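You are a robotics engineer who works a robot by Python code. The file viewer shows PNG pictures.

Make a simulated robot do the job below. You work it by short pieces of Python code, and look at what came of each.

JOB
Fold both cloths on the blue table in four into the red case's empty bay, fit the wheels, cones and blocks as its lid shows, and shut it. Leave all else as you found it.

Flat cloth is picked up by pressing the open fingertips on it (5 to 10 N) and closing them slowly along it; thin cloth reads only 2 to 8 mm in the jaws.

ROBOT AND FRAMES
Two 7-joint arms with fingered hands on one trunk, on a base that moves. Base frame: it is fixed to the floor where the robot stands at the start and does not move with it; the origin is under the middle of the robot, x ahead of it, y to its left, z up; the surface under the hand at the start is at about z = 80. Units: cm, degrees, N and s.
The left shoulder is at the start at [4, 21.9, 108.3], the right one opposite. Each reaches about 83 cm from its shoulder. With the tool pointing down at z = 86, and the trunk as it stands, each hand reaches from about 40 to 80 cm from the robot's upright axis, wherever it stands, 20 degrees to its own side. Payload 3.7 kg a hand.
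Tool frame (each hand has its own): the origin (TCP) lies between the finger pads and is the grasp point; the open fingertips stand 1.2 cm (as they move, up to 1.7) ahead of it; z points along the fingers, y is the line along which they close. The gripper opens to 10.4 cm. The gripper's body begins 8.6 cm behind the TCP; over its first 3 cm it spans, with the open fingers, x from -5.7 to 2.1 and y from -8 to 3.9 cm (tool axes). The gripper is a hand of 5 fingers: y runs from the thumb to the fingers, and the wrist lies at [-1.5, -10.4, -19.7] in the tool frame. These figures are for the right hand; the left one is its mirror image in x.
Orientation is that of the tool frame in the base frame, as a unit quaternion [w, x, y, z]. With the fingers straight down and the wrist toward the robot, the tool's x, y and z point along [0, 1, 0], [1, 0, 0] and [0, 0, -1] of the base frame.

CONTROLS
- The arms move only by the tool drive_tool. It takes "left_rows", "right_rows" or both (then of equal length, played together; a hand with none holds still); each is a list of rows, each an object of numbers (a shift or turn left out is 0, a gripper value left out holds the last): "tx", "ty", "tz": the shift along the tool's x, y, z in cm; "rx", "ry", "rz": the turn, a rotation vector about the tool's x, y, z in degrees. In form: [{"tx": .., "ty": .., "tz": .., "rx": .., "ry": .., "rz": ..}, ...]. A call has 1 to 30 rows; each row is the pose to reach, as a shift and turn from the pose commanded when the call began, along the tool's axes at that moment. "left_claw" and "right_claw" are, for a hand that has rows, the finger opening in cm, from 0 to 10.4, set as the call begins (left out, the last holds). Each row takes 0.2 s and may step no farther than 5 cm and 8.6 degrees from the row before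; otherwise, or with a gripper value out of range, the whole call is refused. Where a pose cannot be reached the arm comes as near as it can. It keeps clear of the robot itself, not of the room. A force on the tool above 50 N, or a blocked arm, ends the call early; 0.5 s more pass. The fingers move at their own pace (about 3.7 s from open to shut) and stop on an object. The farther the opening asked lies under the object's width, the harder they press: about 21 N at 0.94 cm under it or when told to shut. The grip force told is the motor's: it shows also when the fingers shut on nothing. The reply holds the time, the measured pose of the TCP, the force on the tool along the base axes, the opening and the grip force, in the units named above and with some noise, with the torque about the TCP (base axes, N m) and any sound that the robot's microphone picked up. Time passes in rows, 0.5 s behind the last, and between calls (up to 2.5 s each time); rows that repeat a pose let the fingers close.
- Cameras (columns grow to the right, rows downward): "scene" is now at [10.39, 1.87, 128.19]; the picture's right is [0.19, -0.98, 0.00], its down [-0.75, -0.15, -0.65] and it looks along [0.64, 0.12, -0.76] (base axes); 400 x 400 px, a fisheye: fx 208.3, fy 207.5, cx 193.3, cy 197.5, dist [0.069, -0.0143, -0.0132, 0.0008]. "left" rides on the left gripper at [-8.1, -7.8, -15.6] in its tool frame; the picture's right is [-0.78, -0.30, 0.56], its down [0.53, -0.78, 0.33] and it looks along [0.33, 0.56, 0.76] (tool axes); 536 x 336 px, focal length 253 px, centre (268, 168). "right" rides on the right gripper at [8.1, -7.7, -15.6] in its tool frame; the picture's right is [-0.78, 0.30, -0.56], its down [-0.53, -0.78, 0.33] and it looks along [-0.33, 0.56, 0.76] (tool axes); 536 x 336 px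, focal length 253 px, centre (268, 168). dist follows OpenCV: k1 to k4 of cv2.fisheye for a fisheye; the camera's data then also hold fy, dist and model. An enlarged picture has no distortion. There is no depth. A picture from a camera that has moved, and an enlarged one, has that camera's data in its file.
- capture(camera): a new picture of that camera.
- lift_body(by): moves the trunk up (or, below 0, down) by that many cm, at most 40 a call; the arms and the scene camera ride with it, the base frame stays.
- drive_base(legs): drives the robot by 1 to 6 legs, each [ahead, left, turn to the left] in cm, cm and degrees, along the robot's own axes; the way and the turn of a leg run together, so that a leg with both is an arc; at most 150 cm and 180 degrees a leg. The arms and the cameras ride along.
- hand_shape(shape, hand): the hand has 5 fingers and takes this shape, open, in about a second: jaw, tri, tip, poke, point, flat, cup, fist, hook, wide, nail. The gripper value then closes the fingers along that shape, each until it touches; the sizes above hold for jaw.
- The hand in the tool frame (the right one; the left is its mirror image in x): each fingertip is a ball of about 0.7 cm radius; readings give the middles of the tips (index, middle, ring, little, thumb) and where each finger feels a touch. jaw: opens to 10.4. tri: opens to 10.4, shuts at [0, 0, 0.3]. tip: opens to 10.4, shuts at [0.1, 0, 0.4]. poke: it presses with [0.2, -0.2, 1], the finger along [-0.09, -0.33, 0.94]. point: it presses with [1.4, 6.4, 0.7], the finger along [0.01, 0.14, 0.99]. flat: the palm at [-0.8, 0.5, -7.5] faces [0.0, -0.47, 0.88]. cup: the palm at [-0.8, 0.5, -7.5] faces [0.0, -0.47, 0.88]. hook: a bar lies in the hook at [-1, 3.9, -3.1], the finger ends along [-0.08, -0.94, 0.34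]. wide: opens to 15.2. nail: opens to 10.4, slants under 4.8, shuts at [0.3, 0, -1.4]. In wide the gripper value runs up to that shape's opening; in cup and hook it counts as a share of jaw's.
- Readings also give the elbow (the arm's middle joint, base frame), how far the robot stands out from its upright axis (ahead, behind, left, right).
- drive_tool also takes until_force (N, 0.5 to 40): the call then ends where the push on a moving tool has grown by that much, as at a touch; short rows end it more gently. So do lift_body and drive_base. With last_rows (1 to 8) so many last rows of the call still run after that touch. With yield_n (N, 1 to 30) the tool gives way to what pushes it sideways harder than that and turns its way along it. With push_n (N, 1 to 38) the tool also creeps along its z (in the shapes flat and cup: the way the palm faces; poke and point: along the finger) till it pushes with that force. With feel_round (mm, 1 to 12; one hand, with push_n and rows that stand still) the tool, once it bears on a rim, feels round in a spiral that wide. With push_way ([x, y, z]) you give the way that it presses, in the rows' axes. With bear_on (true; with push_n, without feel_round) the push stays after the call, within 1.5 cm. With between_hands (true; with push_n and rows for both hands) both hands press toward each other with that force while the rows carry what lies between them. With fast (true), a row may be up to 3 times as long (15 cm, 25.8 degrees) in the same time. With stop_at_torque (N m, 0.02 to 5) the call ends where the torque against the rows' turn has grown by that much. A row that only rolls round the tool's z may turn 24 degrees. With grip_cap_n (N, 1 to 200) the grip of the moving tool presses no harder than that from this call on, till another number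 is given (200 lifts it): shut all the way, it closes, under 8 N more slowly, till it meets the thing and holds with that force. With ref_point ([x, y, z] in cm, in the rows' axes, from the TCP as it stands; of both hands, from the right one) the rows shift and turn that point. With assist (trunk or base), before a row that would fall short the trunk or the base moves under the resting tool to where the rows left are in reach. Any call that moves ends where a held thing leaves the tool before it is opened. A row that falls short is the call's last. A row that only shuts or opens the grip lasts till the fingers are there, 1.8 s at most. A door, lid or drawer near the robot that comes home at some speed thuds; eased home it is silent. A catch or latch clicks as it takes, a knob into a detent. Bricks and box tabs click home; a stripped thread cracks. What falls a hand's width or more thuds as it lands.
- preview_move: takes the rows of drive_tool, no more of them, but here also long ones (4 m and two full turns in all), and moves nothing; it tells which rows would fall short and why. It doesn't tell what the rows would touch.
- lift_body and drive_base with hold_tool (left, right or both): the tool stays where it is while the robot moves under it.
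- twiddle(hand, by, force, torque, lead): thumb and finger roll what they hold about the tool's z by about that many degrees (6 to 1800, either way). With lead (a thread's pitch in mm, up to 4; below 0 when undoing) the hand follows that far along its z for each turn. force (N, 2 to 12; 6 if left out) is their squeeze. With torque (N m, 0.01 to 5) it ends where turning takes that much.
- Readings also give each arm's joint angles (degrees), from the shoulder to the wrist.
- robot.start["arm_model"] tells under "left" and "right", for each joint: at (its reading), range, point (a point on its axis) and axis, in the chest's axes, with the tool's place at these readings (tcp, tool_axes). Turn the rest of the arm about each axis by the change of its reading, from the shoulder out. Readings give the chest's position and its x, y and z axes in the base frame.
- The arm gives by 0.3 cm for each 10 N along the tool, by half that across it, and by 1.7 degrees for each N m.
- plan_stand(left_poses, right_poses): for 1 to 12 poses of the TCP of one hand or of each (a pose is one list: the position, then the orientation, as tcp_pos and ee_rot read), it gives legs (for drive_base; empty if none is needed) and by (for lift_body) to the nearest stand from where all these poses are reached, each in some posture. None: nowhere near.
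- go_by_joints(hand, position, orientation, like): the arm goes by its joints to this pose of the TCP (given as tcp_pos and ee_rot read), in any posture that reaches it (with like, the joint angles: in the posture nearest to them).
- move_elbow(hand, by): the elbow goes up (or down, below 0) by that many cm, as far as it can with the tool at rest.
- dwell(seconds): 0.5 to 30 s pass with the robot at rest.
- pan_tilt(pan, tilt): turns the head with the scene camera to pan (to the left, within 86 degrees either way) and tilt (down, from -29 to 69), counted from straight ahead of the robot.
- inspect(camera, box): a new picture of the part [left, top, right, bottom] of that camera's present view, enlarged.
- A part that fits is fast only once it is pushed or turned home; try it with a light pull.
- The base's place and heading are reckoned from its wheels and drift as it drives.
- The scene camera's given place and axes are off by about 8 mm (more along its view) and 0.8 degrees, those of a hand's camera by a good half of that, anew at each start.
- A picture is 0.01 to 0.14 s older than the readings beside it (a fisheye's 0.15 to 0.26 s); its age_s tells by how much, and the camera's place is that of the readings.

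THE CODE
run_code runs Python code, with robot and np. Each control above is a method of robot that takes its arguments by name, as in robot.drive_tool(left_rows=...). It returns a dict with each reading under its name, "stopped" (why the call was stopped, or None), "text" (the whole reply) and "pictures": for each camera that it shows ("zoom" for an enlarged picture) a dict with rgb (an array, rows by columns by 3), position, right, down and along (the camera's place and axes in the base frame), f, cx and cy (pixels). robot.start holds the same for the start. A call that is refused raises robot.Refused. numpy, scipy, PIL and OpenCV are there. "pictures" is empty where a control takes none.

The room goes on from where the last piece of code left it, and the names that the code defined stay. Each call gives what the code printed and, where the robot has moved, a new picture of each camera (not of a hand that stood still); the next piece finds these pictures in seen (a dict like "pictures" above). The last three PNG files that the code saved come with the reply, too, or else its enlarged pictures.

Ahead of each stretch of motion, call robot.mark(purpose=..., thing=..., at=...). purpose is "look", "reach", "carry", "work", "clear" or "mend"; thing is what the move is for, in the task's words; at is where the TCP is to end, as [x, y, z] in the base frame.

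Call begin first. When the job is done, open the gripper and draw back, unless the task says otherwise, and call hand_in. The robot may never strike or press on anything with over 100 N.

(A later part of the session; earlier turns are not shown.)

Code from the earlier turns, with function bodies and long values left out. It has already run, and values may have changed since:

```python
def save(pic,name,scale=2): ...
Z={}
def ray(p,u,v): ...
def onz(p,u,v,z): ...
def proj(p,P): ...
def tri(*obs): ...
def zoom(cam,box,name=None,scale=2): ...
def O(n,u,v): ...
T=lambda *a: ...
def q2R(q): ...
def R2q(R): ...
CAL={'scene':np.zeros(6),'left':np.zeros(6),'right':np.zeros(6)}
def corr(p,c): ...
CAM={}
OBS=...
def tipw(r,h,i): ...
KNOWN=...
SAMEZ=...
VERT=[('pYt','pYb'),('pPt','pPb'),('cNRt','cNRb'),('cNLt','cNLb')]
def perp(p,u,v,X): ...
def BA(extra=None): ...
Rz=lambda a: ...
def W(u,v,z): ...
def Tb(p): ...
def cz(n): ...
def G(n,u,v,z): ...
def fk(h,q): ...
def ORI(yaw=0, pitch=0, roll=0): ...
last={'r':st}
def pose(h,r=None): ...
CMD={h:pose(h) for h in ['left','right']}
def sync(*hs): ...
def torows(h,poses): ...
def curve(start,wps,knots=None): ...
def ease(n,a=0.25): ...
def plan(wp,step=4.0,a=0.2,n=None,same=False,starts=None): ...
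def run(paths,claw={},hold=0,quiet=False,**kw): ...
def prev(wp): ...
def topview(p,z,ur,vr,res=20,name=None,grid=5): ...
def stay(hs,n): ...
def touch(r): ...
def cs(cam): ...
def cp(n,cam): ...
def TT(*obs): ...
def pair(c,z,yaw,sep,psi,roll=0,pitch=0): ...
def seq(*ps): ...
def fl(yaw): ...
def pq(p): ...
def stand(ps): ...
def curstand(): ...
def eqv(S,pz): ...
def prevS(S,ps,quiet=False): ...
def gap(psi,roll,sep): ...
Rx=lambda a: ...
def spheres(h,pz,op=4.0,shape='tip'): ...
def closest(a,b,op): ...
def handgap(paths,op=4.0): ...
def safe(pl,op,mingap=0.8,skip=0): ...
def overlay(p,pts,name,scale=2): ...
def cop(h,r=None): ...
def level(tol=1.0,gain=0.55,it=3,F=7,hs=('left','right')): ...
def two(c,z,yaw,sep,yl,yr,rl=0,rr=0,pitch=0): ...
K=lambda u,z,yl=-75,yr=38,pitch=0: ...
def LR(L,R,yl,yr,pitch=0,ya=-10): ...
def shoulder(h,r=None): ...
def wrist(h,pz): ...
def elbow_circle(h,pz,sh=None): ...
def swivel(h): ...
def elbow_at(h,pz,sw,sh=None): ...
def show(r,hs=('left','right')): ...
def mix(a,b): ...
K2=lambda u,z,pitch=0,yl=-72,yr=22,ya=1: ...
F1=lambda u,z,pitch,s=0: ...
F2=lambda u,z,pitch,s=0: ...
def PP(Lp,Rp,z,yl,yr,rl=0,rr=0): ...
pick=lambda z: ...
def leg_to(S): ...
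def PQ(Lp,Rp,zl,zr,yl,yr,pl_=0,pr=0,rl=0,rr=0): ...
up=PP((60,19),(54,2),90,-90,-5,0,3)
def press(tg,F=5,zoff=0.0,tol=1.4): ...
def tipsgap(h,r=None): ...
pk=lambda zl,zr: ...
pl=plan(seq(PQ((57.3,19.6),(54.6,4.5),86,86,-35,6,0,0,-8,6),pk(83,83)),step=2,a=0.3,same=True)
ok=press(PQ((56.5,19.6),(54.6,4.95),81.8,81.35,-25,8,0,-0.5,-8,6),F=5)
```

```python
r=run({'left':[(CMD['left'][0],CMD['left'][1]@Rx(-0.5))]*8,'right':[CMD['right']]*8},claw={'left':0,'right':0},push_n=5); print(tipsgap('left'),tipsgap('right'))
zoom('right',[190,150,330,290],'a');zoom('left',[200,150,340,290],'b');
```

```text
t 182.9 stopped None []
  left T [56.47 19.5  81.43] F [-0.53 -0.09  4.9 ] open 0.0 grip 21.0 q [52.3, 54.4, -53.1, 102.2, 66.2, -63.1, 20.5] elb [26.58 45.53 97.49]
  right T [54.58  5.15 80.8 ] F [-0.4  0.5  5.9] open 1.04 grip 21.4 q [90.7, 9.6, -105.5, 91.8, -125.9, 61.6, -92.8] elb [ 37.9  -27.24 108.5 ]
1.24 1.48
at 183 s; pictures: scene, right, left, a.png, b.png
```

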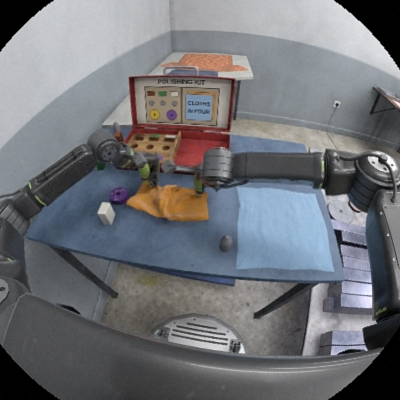

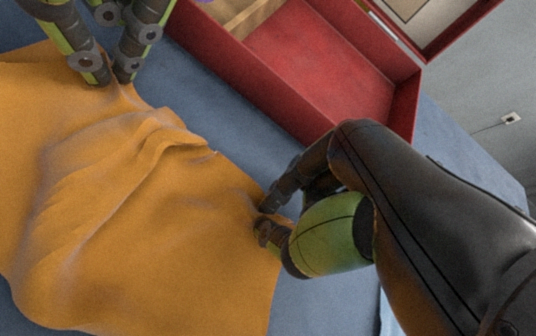

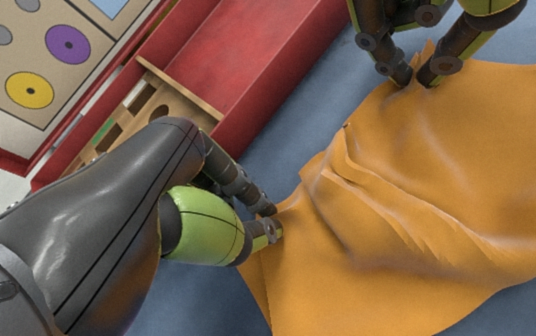

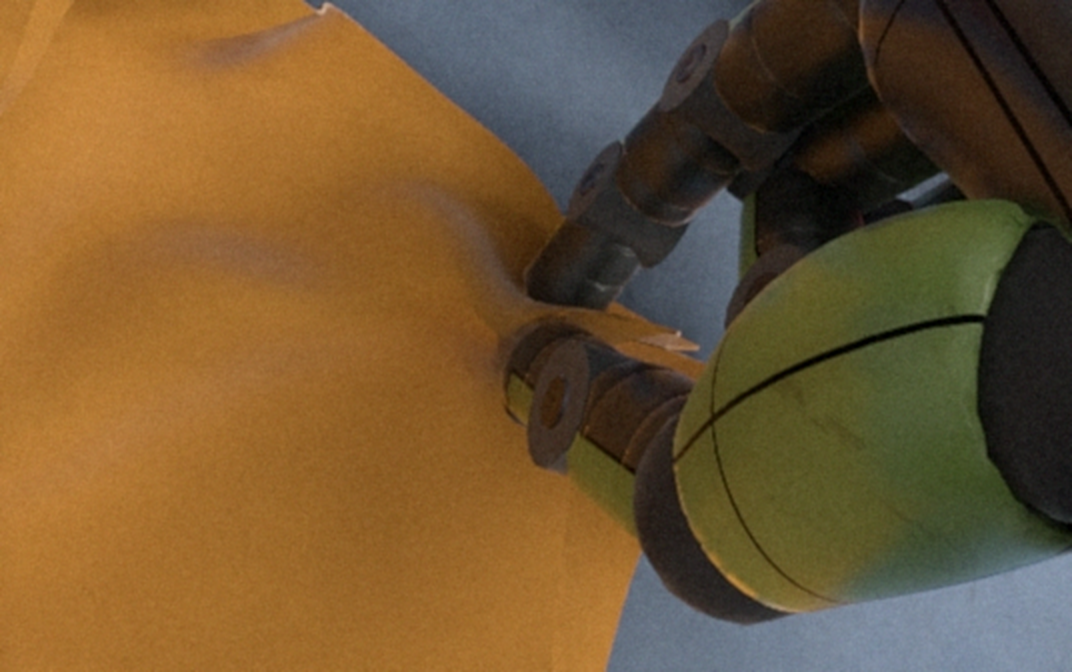

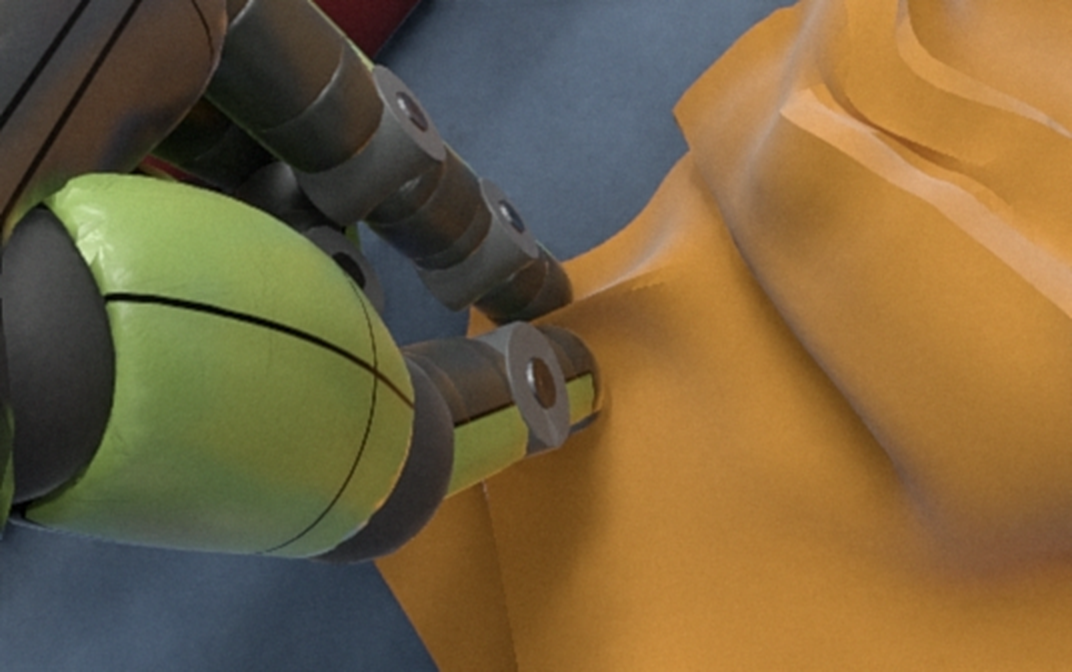

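```python
ps=[PQ((56,20.3),(54.6,4),85,85,-23,8,0,0,-6,5),PQ((54.5,22.7),(54.5,1.5),92,92,-20,12,0,0,0,0)]
pl=plan(seq(*ps),step=1.6,a=0.25,same=True)
if safe(pl,0):
    robot.mark(purpose='mend',thing='orange cloth',at=W(60,1,108).tolist())
    r=run(pl); sync(); zoom('scene',[110,140,240,250],'c');zoom('right',[130,130,330,336],'a');zoom('left',[200,130,400,336],'b')
```

```text
gap [2.5 2.7 3.  3.4 3.6 3.9 4.3 4.8 5.2 5.3]
every row is in reach
t 185.4 stopped None []
  left T [54.49 22.39 91.91] F [  0.04 -10.46   0.  ] open 0.0 grip 21.0 q [61.8, 59.9, -48.3, 113.9, 65.6, -78.0, 29.3] elb [ 26.08  47.39 101.7 ]
  right T [54.39  1.89 91.84] F [ 0.45 10.35  0.  ] open 0.58 grip 21.0 q [103.6, 14.8, -100.3, 98.3, -113.8, 68.8, -104.6] elb [ 36.58 -30.02 115.59]
at 186 s; pictures: scene, right, left, c.png, a.png, b.png
```

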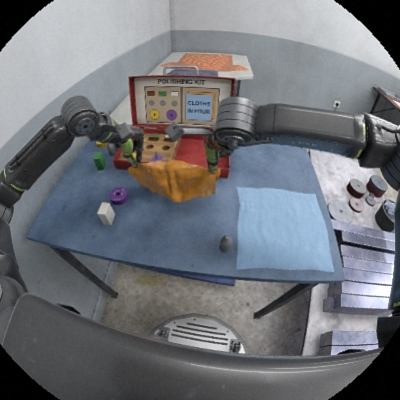

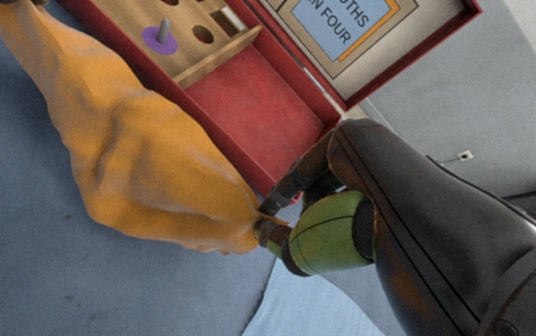

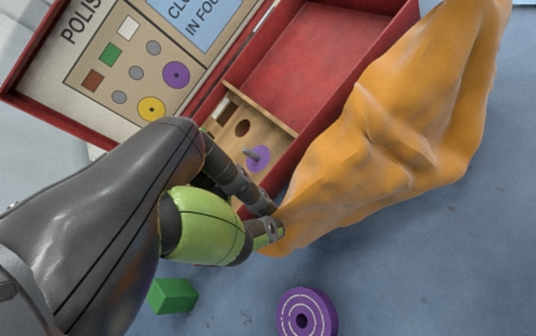

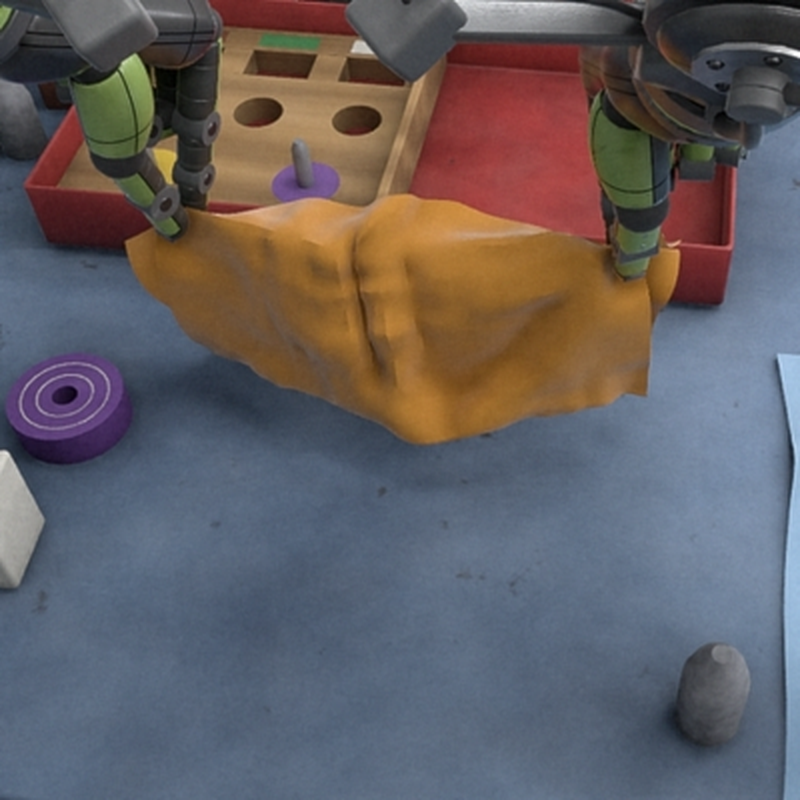

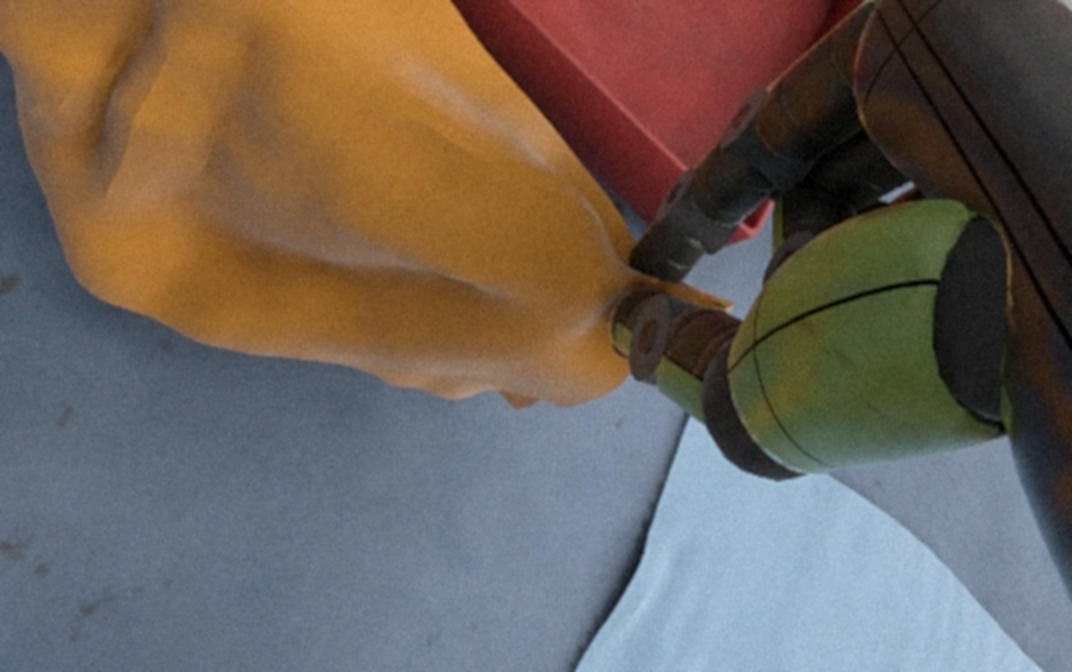

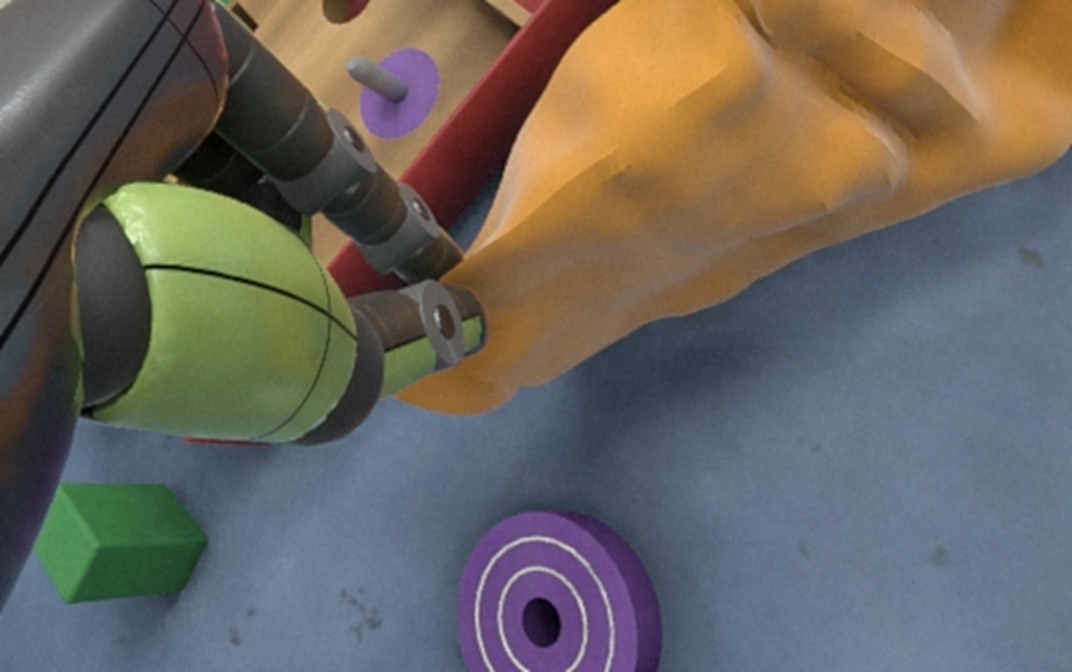

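```python
K3=lambda u,z,pitch=0: LR((u,21.3,z),(u,1.8,z),-24,12,pitch,ya=0)
robot.mark(purpose='mend',thing='orange cloth',at=W(56.3,1.8,82.3).tolist())
p0=K3(43.5,93.8)
p1=plan(seq(K3(52.5,94.3),p0),step=1.7,a=0.3,same=True)
ps=[K3(45.5,91.8),K3(49.5,88.6,-3),K3(53.5,85,-8),K3(56.5,82.5,-10)]
p2=plan(seq(*ps),step=1.4,a=0.2,same=True,starts=p0)
pl={h:p1[h]+p2[h] for h in p1}; print(len(pl['left']),elbow_at('left',p0['left'],90))
if safe(pl,0):
    r=run(pl); sync(); zoom('scene',[110,160,240,270],'c'); topview(cp('c','scene'),80.5,(38,66),(-6,30),res=26,name='tv1')
```

```text
28 [ 18.9   51.62 111.57]
gap [4.8 4.7 4.5 4.4 4.2 4.1 4.  4.  4.1 4.3 4.4 4.4 4.4 4.4 4.4 4.4 4.4 4.4 4.4 4.4 4.4 4.4 4.4 4.4 4.4 4.4 4.4 4.4]
every row is in reach
t 192.1 stopped None []
  left T [56.55 21.47 82.44] F [ 0.49 -5.64  0.9 ] open 0.0 grip 20.2 q [57.1, 52.4, -54.0, 99.2, 66.6, -73.7, 19.4] elb [28.15 44.76 98.48]
  right T [56.56  1.49 82.53] F [-0.    4.61  0.3 ] open 0.58 grip 20.9 q [93.3, 11.3, -103.8, 84.4, -110.5, 62.4, -113.4] elb [ 37.7  -28.21 110.11]
at 192 s; pictures: scene, right, left, c.png, tv1.png
```

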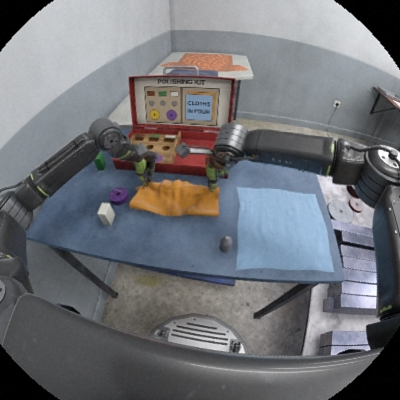

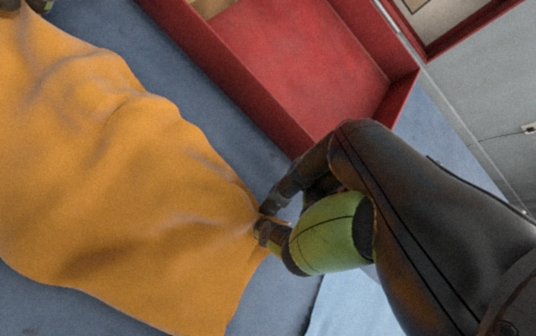

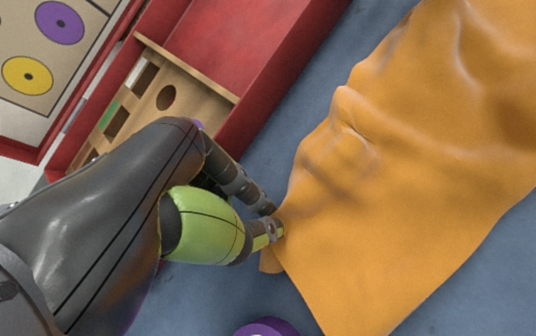

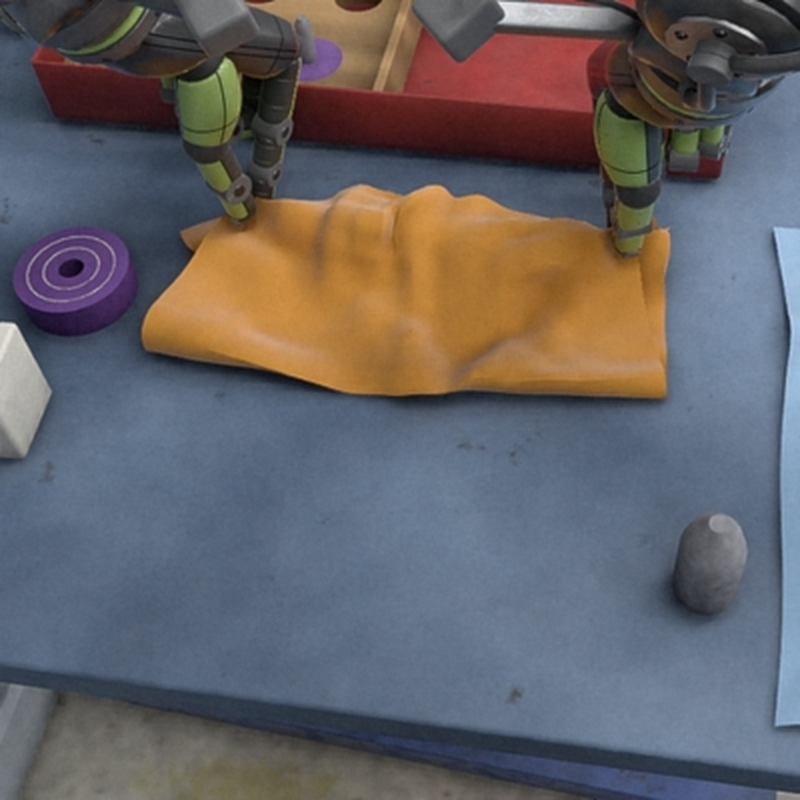

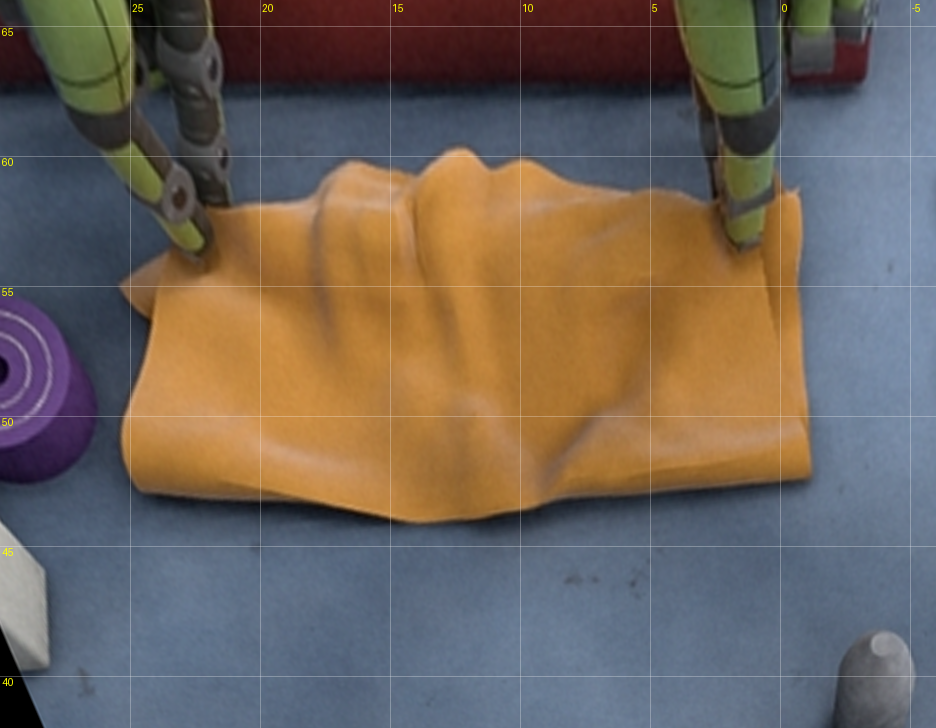

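```python
robot.mark(purpose='clear',thing='orange cloth',at=W(56.5,1.5,88).tolist())
U=PP((56.5,21.5),(56.5,1.5),88,-40,5,0,3)
p2=plan(seq(U),step=1.8,a=0.3)
r=run({h:[CMD[h]]*4+p2[h] for h in p2},claw={'left':2.8,'right':2.8}); sync()
zoom('scene',[110,160,240,270],'c'); topview(cp('c','scene'),80.5,(38,66),(-6,30),res=26,name='tv1'); zoom('left',[230,100,480,336],'a');
```

```text
t 196.0 stopped None []
  left T [56.53 21.7  87.91] F [ 0.2  -0.04  0.1 ] open 2.84 grip 0.0 q [58.3, 57.2, -49.4, 103.4, 74.9, -69.2, 1.2] elb [ 26.68  46.53 100.1 ]
  right T [56.64  1.33 87.94] F [-0.04 -0.2   0.5 ] open 2.67 grip 0.0 q [98.8, 13.9, -102.6, 94.2, -118.9, 67.3, -97.4] elb [ 37.2  -29.55 113.1 ]
at 196 s; pictures: scene, right, left, c.png, tv1.png, a.png
```

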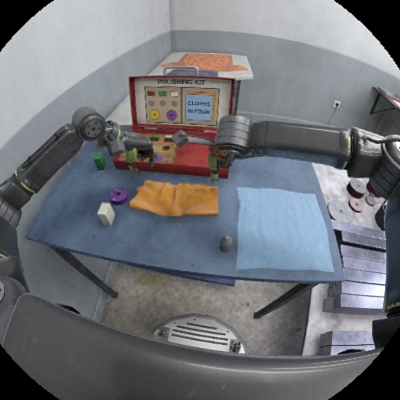

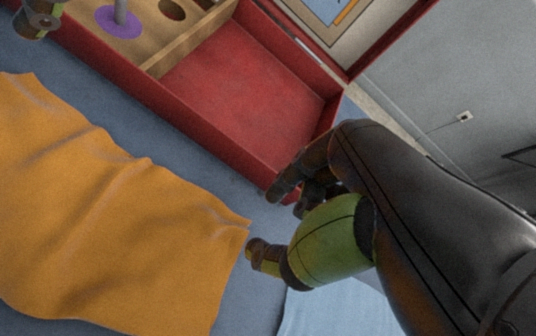

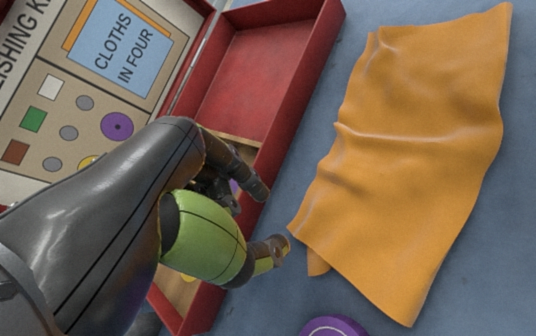

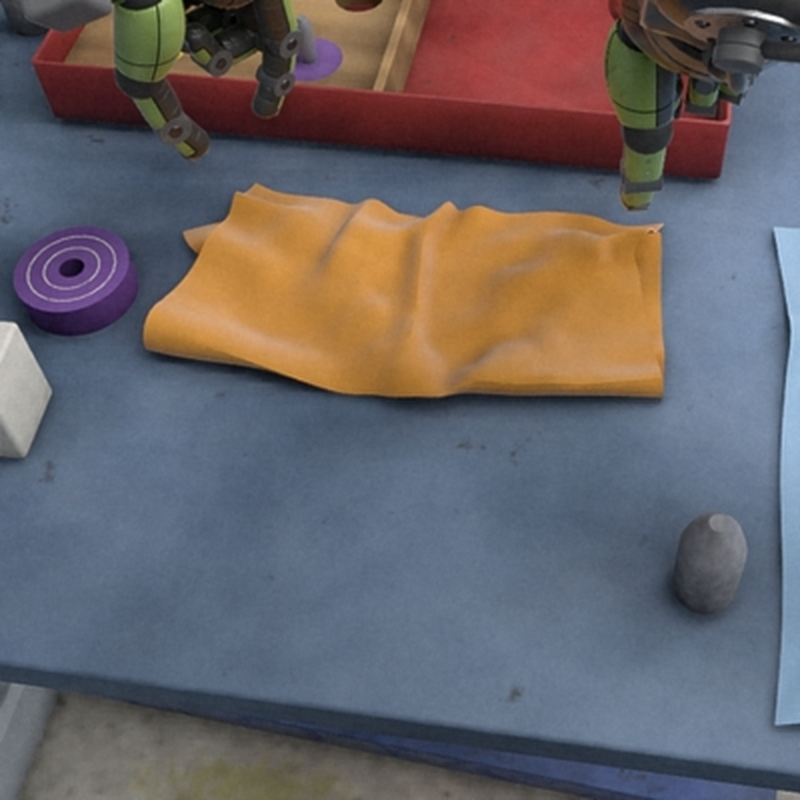

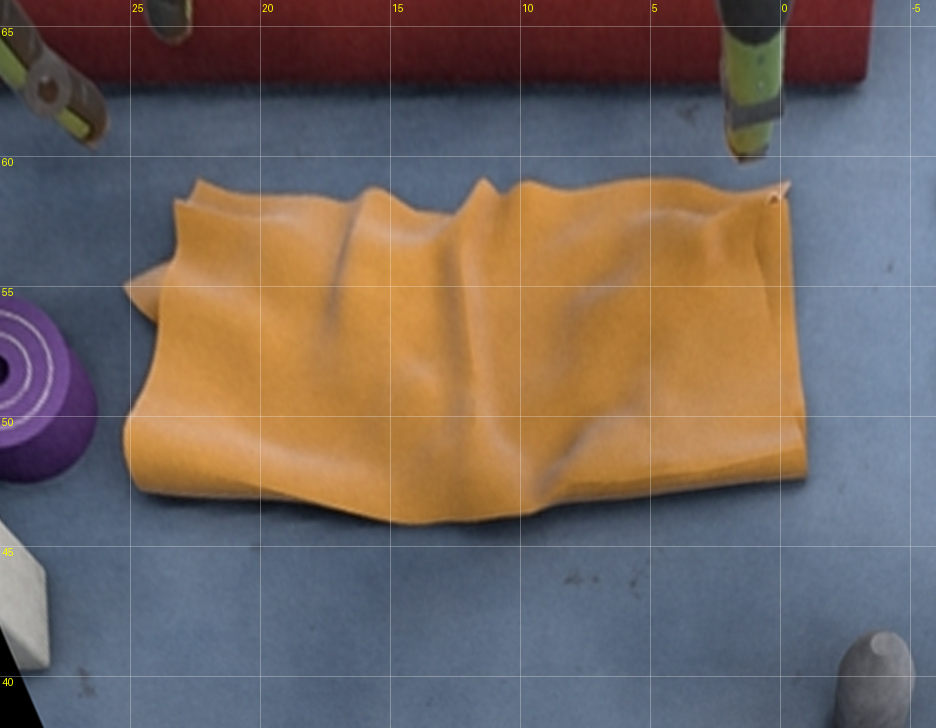

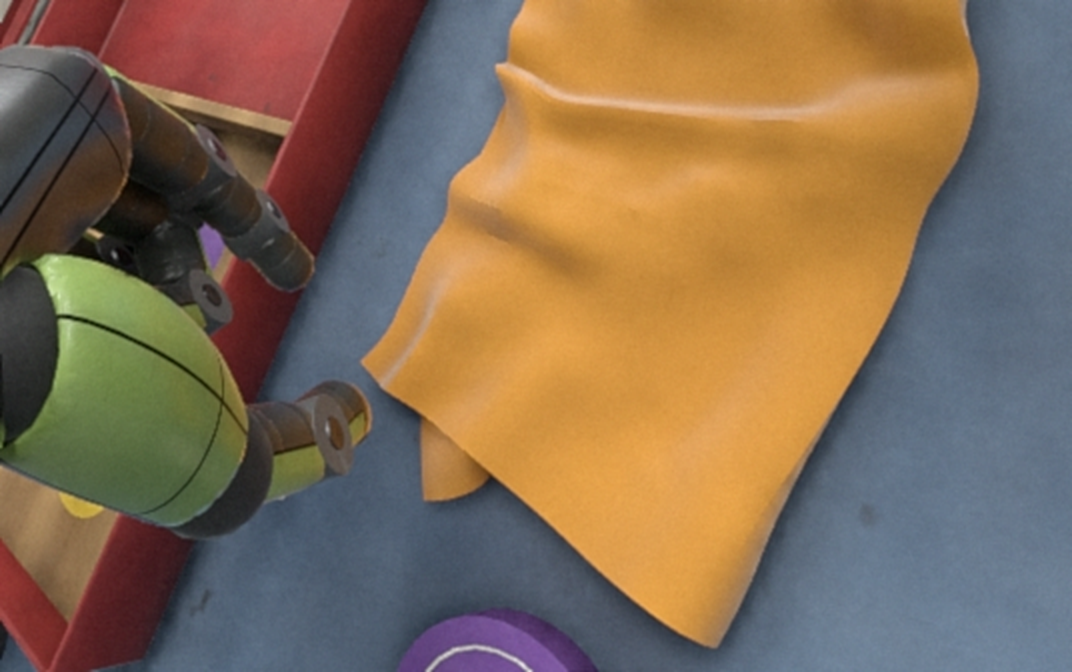

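```python
zoom('scene',[215,175,345,285],'c'); topview(cp('c','scene'),80.4,(28,66),(-38,2),name='tv2')
BL_,BR_=(34.7,-8.5),(35.3,-31.0)
def BP(du,z,yl=-55,yr=5,pitch=0): return LR((BL_[0]+du,BL_[1],z),(BR_[0]+du,BR_[1],z),yl,yr,pitch,ya=0)
for yl,yr in [(-55,20),(-55,5),(-40,0)]:
    prevS(curstand(),[PP((50,0),(48,-20),91,-45,5),BP(0,88,yl,yr),BP(0,81.2,yl,yr),BP(4,88,yl,yr),BP(10,90.5,yl,yr,-10),BP(20.5,82.7,yl,yr,-25)])
```

```text
[  3.89  -0.17  -3.1  108.66] right hand would fall short: row 6 (row 6: joint 7 at its end (1 is at the shoulder); short by 1.8 cm and 2.0 degrees; another posture of the arm reaches the last pose; with assist the robot looks for a place from which the rows a
[  3.89  -0.17  -3.1  108.66] right hand would fall short: row 2, 3 (row 2: joint 4 at its end (1 is at the shoulder); short by 3.1 cm and 0.0 degrees; another posture of the arm reaches the last pose; with assist the robot looks for a place from which the row
[  3.89  -0.17  -3.1  108.66] right hand would fall short: row 2, 3 (row 2: joint 4 at its end (1 is at the shoulder); short by 4.1 cm and 1.0 degrees; another posture of the arm reaches the last pose; with assist the robot looks for a place from which the row
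at 196 s; pictures: scene, c.png, tv2.png
```

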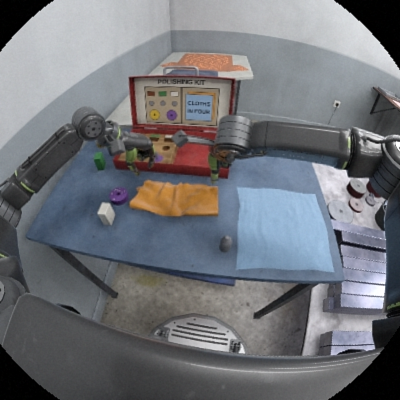

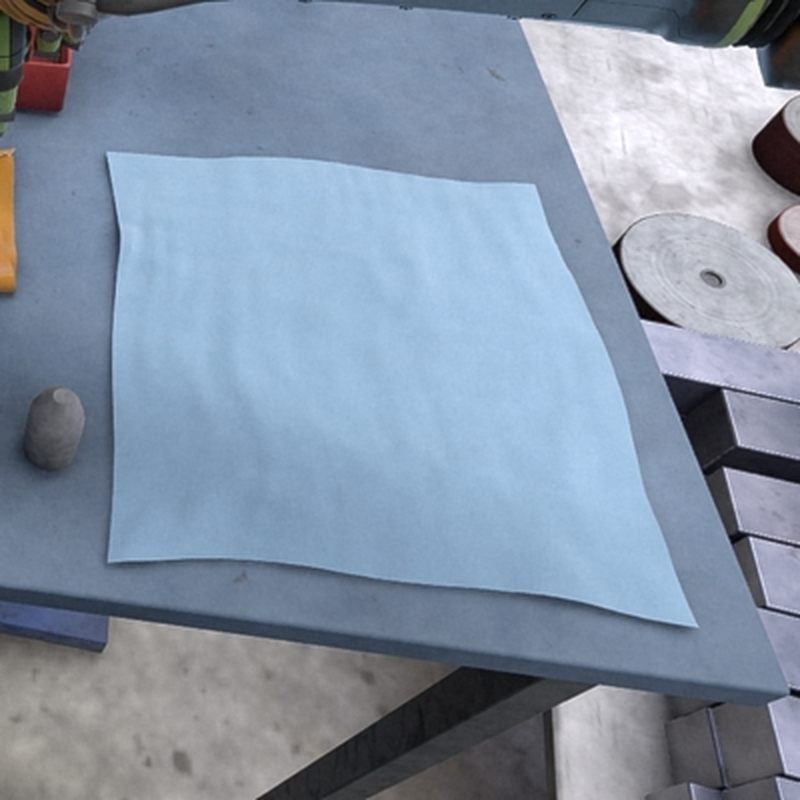

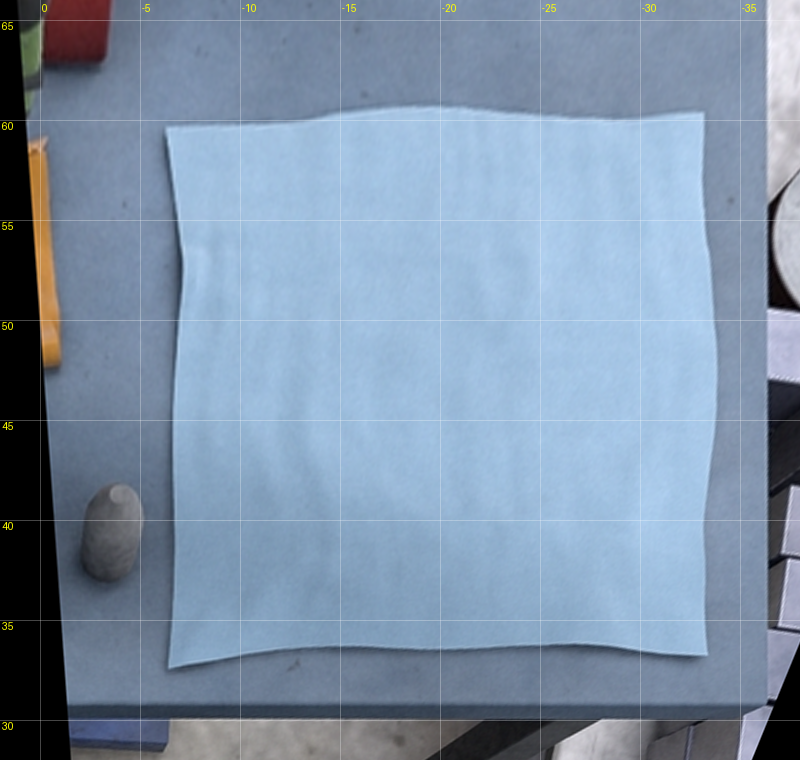

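```python
import time
print(last['r']['text'])
p=robot.capture(camera='scene')['pictures']['scene']; Z['Sx0']=p; save(p,'Sx0.png',2)
topview(corr(p,CAL['scene']),80.5,(25,95),(-45,62),res=10,name='top0')
print(CAL)
```

```text
t: 196.0
left_tcp_pos: [50.49, 33.42, 87.91]
left_ee_rot: [-0.002, 0.855, 0.518, 0.004]
left_force: [0.2, 0.0, 0.1]
left_moment: [0.0, 0.04, -0.03]
left_opening: 2.84
left_finger_force: 0.0
left_shape: tip
left_fingertips: [[-0.07, 2.11, 0.38], [0.83, -0.27, -4.71], [2.52, -0.68, -5.48], [3.63, -0.91, -6.22], [0.0, -2.23, 0.36]]
left_joint angles: [58.3, 57.2, -49.4, 103.4, 74.9, -69.2, 1.2]
left_elbow: [15.98, 51.2, 100.1]
right_tcp_pos: [55.01, 13.56, 87.94]
right_ee_rot: [-0.021, 0.592, 0.806, 0.013]
right_force: [0.0, -0.2, 0.5]
right_moment: [0.02, 0.03, 0.01]
right_opening: 2.67
right_finger_force: 0.0
right_shape: tip
right_fingertips: [[-0.06, 2.24, 0.43], [-0.88, -0.39, -4.71], [-2.53, -0.79, -5.41], [-3.78, -0.83, -6.22], [0.0, -2.22, 0.28]]
right_joint angles: [98.8, 13.9, -102.6, 94.2, -118.9, 67.3, -97.4]
right_elbow: [42.71, -20.8, 113.1]
left joints allow a turn about the tool's z of: [160.0, -170.0]
right joints allow a turn about the tool's z of: [100.0, -50.0]
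trunk travel left (down, up): [-32.4, 14.7]
robot x, y, heading: [3.83, 0.68, 9.4]
stands out: [57.0, 39.0, 56.0, 34.0]
chest position: [3.87, 0.94, 108.66]
chest axes: [[0.9866, 0.1632, -0.0021], [-0.1632, 0.9866, -0.0015], [0.0019, 0.0018, 1.0]]
head pan, tilt: [11.2, 49.5]
stops so far: 1
{'scene': array([ 0.08,  0.22,  0.26, -0.65, -0.19,  0.41]), 'left': array([ 0.17, -0.04,  0.65, -0.13,  0.03, -0.19]), 'right': array([-0.08, -0.27,  0.47,  0.07,  0.14,  0.25])}
at 196 s; pictures: Sx0.png, top0.png
```

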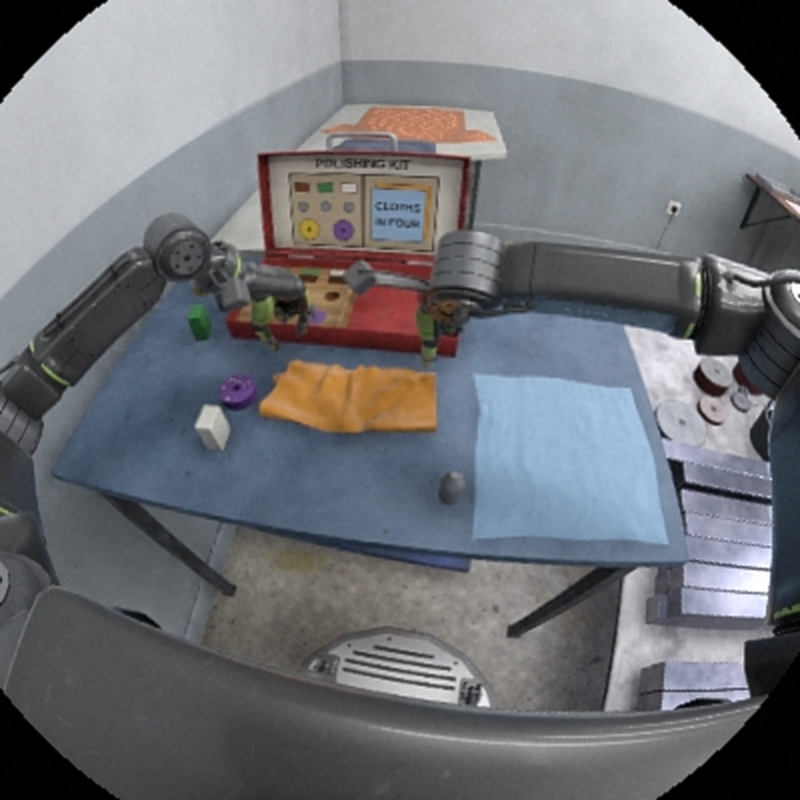

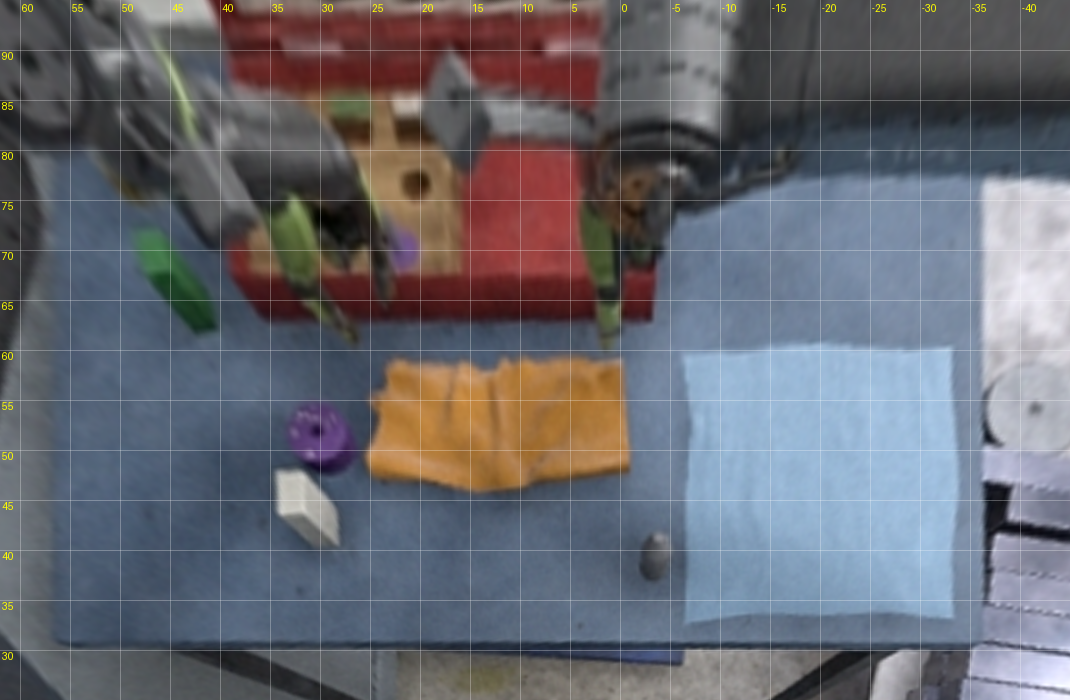

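```python
print(CAM); print(OBS); print(KNOWN); print(SAMEZ,VERT); print(list(Z))
print(BL_,BR_)
C,P=BA()
for n in P: print(n,Tb(P[n]).round(2))
```

```text
{'tray': 'scene', 'parts': 'scene', 'lid': 'scene', 'L0tray': 'left', 'L0parts': 'left', 'R0': 'right', 'Sorange': 'scene', 'Sblue': 'scene', 'Sbay': 'scene', 'Snear': 'scene', 'L0': 'left', 'Scone': 'scene', 'L0cl': 'left', 'Slh': 'scene', 'Srh': 'scene', 'Sparts2': 'scene', 'L1tray': 'left', 'R1tray': 'right', 'S1tray': 'scene', 'S1strip': 'scene', 'S1near': 'scene'}
{'oFL': [('Sorange', 232, 190), ('L0tray', 724, 458)], 'oNL': [('Sorange', 62, 626), ('L0cl', 846, 602)], 'oFR': [('Sorange', 693, 197), ('R0', 357, 269)], 'oNR': [('Scone', 251, 690), ('R0', 193, 650)], 'bFL': [('Sblue', 89, 204), ('R0', 399, 282)], 'bNL': [('Scone', 533, 666), ('R0', 296, 651)], 'bNR': [('Sblue', 690, 574), ('R0', 624, 664)], 'bFR': [('Sblue', 506, 186), ('R0', 631, 374)], 'cNRt': [('Sbay', 629, 542), ('R0', 390, 212)], 'cNRb': [('Sbay', 627, 634), ('R0', 375, 234)], 'cFRt': [('Sbay', 608, 226), ('R0', 442, 56)], 'cNLb': [('tray', 92, 646), ('L0tray', 486, 623)], 'cNLt': [('tray', 40, 551), ('L0tray', 425, 592)], 'cFLt': [('tray', 211, 220), ('L0tray', 265, 341)], 'divF': [('tray', 711, 218), ('L0tray', 538, 38)], 'divN': [('tray', 644, 537), ('L0tray', 802, 205), ('R0', 103, 72)], 'pYt': [('tray', 223, 440), ('L0tray', 450, 424)], 'pYb': [('tray', 255, 508), ('L0tray', 492, 456)], 'pPt': [('tray', 498, 435), ('L0tray', 618, 247)], 'pPb': [('tray', 521, 503), ('L0tray', 652, 290)], 'h1': [('tray', 260, 402), ('L0tray', 409, 402)], 'h2': [('tray', 427, 399), ('L0tray', 502, 302)], 'h3': [('tray', 594, 396), ('L0tray', 599, 197)], 'purple': [('Snear', 453, 282), ('L0parts', 426, 179)], 'w1': [('Snear', 258, 391), ('L0parts', 511, 421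)], 'w2': [('Snear', 355, 385), ('L0parts', 597, 344)], 'w3': [('Snear', 314, 515), ('L0parts', 752, 510)], 'w4': [('Snear', 210, 519), ('L0parts', 657, 592)], 'cone0': [('Scone', 362, 261), ('R0', 292, 540)], 'lidTL': [('lid', 39, 236), ('L0', 202, 44)]}
[('Srh', 160, 765, array([ 36.68,   1.83, 103.09]), 0.35), ('Slh', 502, 630, array([32.52, 40.93, 97.84]), 0.35), ('Slh', 658, 487, array([44.34, 40.27, 97.66]), 0.35), ('R0', 470, 625, array([ 36.68,   1.83, 103.09]), 0.2), ('R0', 562, 308, array([ 48.46,   2.32, 102.95]), 0.2), ('L0', 597, 617, array([32.52, 40.93, 97.84]), 0.2), ('L0', 506, 306, array([44.34, 40.27, 97.66]), 0.2)]
[(['oFL', 'oNL', 'oFR', 'oNR', 'bFL', 'bNL', 'bNR', 'bFR', 'cNRb', 'cNLb'], 0.12), (['cNRt', 'cFRt', 'cNLt', 'cFLt'], 0.05), (['pYb', 'pPb', 'h1', 'h2', 'h3'], 0.04), (['w1', 'w2', 'w3', 'w4'], 0.08)] [('pYt', 'pYb'), ('pPt', 'pPb'), ('cNRt', 'cNRb'), ('cNLt', 'cNLb')]
['tray', 'parts', 'lid', 'L0tray', 'L0parts', 'R0', 'Sorange', 'Sblue', 'Sbay', 'Snear', 'L0', 'Scone', 'L0cl', 'Slh', 'Srh', 'Sparts2', 'a', 'b', 'c', 'L1tray', 'R1tray', 'S1tray', 'S1strip', 'S1near', 'd', 'Sx0']
(34.7, -8.5) (35.3, -31.0)
cost 9.310376465936606 185
oFL [60.28 24.03 80.64]
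oNL [33.34 25.67 80.62]
oFR [58.96 -2.6  80.61]
oNR [32.15 -0.96 80.6 ]
bFL [59.44 -6.11 80.62]
bNL [32.46 -6.3  80.62]
bNR [ 33.13 -33.09  80.63]
bFR [ 60.12 -32.87  80.63]
cNRt [62.75 -3.13 84.77]
cNRb [62.75 -3.12 80.62]
cFRt [82.56 -3.1  84.77]
cNLb [62.72 35.72 80.6 ]
cNLt [62.73 35.72 84.77]
cFLt [82.65 35.69 84.77]
divF [82.46 16.04 84.53]
divN [63.09 15.96 84.5 ]
pYt [67.32 30.64 85.66]
pYb [67.32 30.63 82.7 ]
pPt [67.28 21.26 85.66]
pPb [67.29 21.25 82.7 ]
h1 [73.58 32.09 82.7 ]
h2 [73.55 25.87 82.7 ]
h3 [73.55 19.67 82.7 ]
purple [50.25 29.29 82.35]
w1 [43.93 30.7  85.77]
w2 [44.02 28.41 85.78]
w3 [40.28 28.24 85.72]
w4 [40.17 30.51 85.78]
cone0 [38.21 -3.24 85.87]
lidTL [ 87.87  35.61 104.81]
at 196 s; pictures: none, as the robot has not moved
```

```python
ex=lambda P:[(P[n][2]-80.15)/0.1 for n in ['oFL','oNL','oFR','oNR','bFL','bNL','bNR','bFR','cNRb','cNLb']]
C2,P2=BA(ex)
print(C2)
for n in P2: print(n,Tb(P2[n]).round(2),(Tb(P2[n])-Tb(P[n])).round(2))
BL_=(35.2,-9.0); BR_=(35.8,-30.7)
m1=mix(LR((45,8,91),(0,0,0),-45,0,0,0),LR((0,0,0),(47,-16,90.5),0,12,0,0))
m2=mix(LR((36.5,-7,90),(0,0,0),-55,0,0,0),LR((0,0,0),(37.5,-28.5,88),0,20,0,0))
tg=PQ(BL_,BR_,84.0,83.6,-55,20,-1,-1)
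pl=plan(seq(m1,m2,tg),same=True); print(len(pl['left']),safe(pl,3.0))
for p,R in pl['left']: print(Tb(p).round(1),end=' ')
```

```text
cost 9.78506419084009 195
{'scene': array([ 0.16,  0.31,  0.18, -0.67, -0.15,  0.42]), 'left': array([ 0.15,  0.01,  0.86, -0.14,  0.01, -0.14]), 'right': array([-0.09, -0.27,  0.63,  0.08,  0.19,  0.27])}
oFL [60.61 24.12 80.16] [ 0.33  0.1  -0.48]
oNL [33.41 25.79 80.16] [ 0.07  0.12 -0.46]
oFR [59.26 -2.74 80.15] [ 0.3  -0.14 -0.46]
oNR [32.21 -1.06 80.14] [ 0.06 -0.11 -0.46]
bFL [59.75 -6.28 80.15] [ 0.31 -0.17 -0.47]
bNL [32.53 -6.46 80.15] [ 0.06 -0.16 -0.47]
bNR [ 33.19 -33.52  80.16] [ 0.06 -0.43 -0.48]
bFR [ 60.44 -33.31  80.16] [ 0.32 -0.44 -0.48]
cNRt [63.09 -3.27 84.34] [ 0.34 -0.14 -0.43]
cNRb [63.09 -3.26 80.15] [ 0.34 -0.15 -0.47]
cFRt [83.07 -3.26 84.34] [ 0.51 -0.16 -0.43]
cNLb [63.07 35.92 80.14] [ 0.35  0.2  -0.46]
cNLt [63.08 35.92 84.35] [ 0.35  0.2  -0.43]
cFLt [83.17 35.87 84.34] [ 0.52  0.19 -0.43]
divF [82.96 16.05 84.11] [ 0.5   0.01 -0.43]
divN [63.41 15.98 84.1 ] [ 0.32  0.02 -0.41]
pYt [67.69 30.79 85.25] [ 0.37  0.15 -0.41]
pYb [67.7  30.78 82.26] [ 0.37  0.15 -0.44]
pPt [67.64 21.32 85.25] [ 0.37  0.07 -0.41]
pPb [67.65 21.32 82.27] [ 0.37  0.07 -0.44]
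h1 [74.01 32.25 82.26] [ 0.43  0.16 -0.44]
h2 [73.98 25.97 82.26] [ 0.42  0.1  -0.44]
h3 [73.97 19.72 82.26] [ 0.42  0.05 -0.44]
purple [50.46 29.43 81.93] [ 0.21  0.14 -0.42]
w1 [44.08 30.85 85.39] [ 0.16  0.15 -0.38]
w2 [44.17 28.55 85.4 ] [ 0.16  0.13 -0.38]
w3 [40.4  28.38 85.34] [ 0.13  0.13 -0.38]
w4 [40.3  30.66 85.4 ] [ 0.13  0.15 -0.38]
cone0 [38.31 -3.36 85.48] [ 0.1  -0.13 -0.39]
lidTL [ 88.35  35.76 104.59] [ 0.48  0.15 -0.23]
gap [ 8.7  9.3 10.3 11.4 12.3 13.  13.4 13.9 14.  14.  13.9 14.1 14.3 14.2 14.1 14.1]
every row is in reach
16 True
[56.2 21.4 88.1] [55.2 20.4 88.5] [53.6 18.8 89.1] [51.6 16.5 89.8] [49.6 14.2 90.4] [47.7 11.7 90.8] [45.8  9.2 91. ] [44.   6.4 91. ] [42.1  3.2 90.9] [40.2 -0.3 90.8] [38.4 -3.5 90.5] [37.  -6.1 90.2] [36.1 -7.7 89.3] [35.5 -8.5 86.6] [35.3 -8.9 84.6] [35.2 -9.  84. ]
at 196 s; pictures: scene
```

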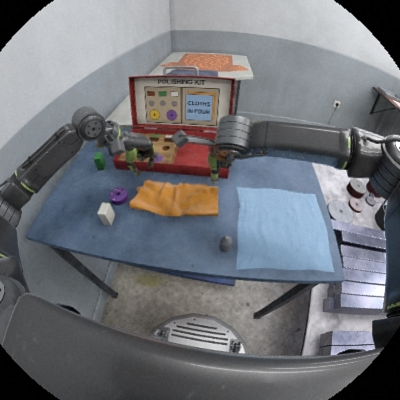

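```python
CAL_old=dict(CAL); CAL.update(C2)
robot.mark(purpose='reach',thing='blue cloth',at=list(W(*BL_,81.3)))
r=run(pl,claw={'left':2.8,'right':2.8})
for h in ['left','right']:
    p=robot.capture(camera=h)['pictures'][h]; Z['t'+h]=p
    overlay(corr(p,CAL[h]),[W(Tb(tipw(r,h,i))[0],Tb(tipw(r,h,i))[1],80.2) for i in (0,4)],h+'.png')
    print(h,[Tb(tipw(r,h,i)).round(2) for i in (0,4)])
```

```text
t 200.3 stopped None []
  left T [35.3 -9.  84.2] F [ 0.15 -0.24  0.2 ] open 2.84 grip 0.0 q [61.2, 16.4, -74.5, 127.2, 43.3, -87.2, 47.1] elb [36.65 27.19 94.2 ]
  right T [ 35.85 -30.63  83.55] F [ 0.08 -0.12  0.3 ] open 2.67 grip 0.1 q [100.5, 94.6, -113.4, 140.1, -118.5, 49.7, -148.9] elb [  4.24 -53.89 107.71]
left [array([ 36.45, -10.76,  83.78]), array([34.01, -7.18, 83.88])]
right [array([ 37.97, -29.92,  83.1 ]), array([ 33.76, -31.38,  83.29])]
at 200 s; pictures: scene, right, left, left.png.png, right.png.png
```

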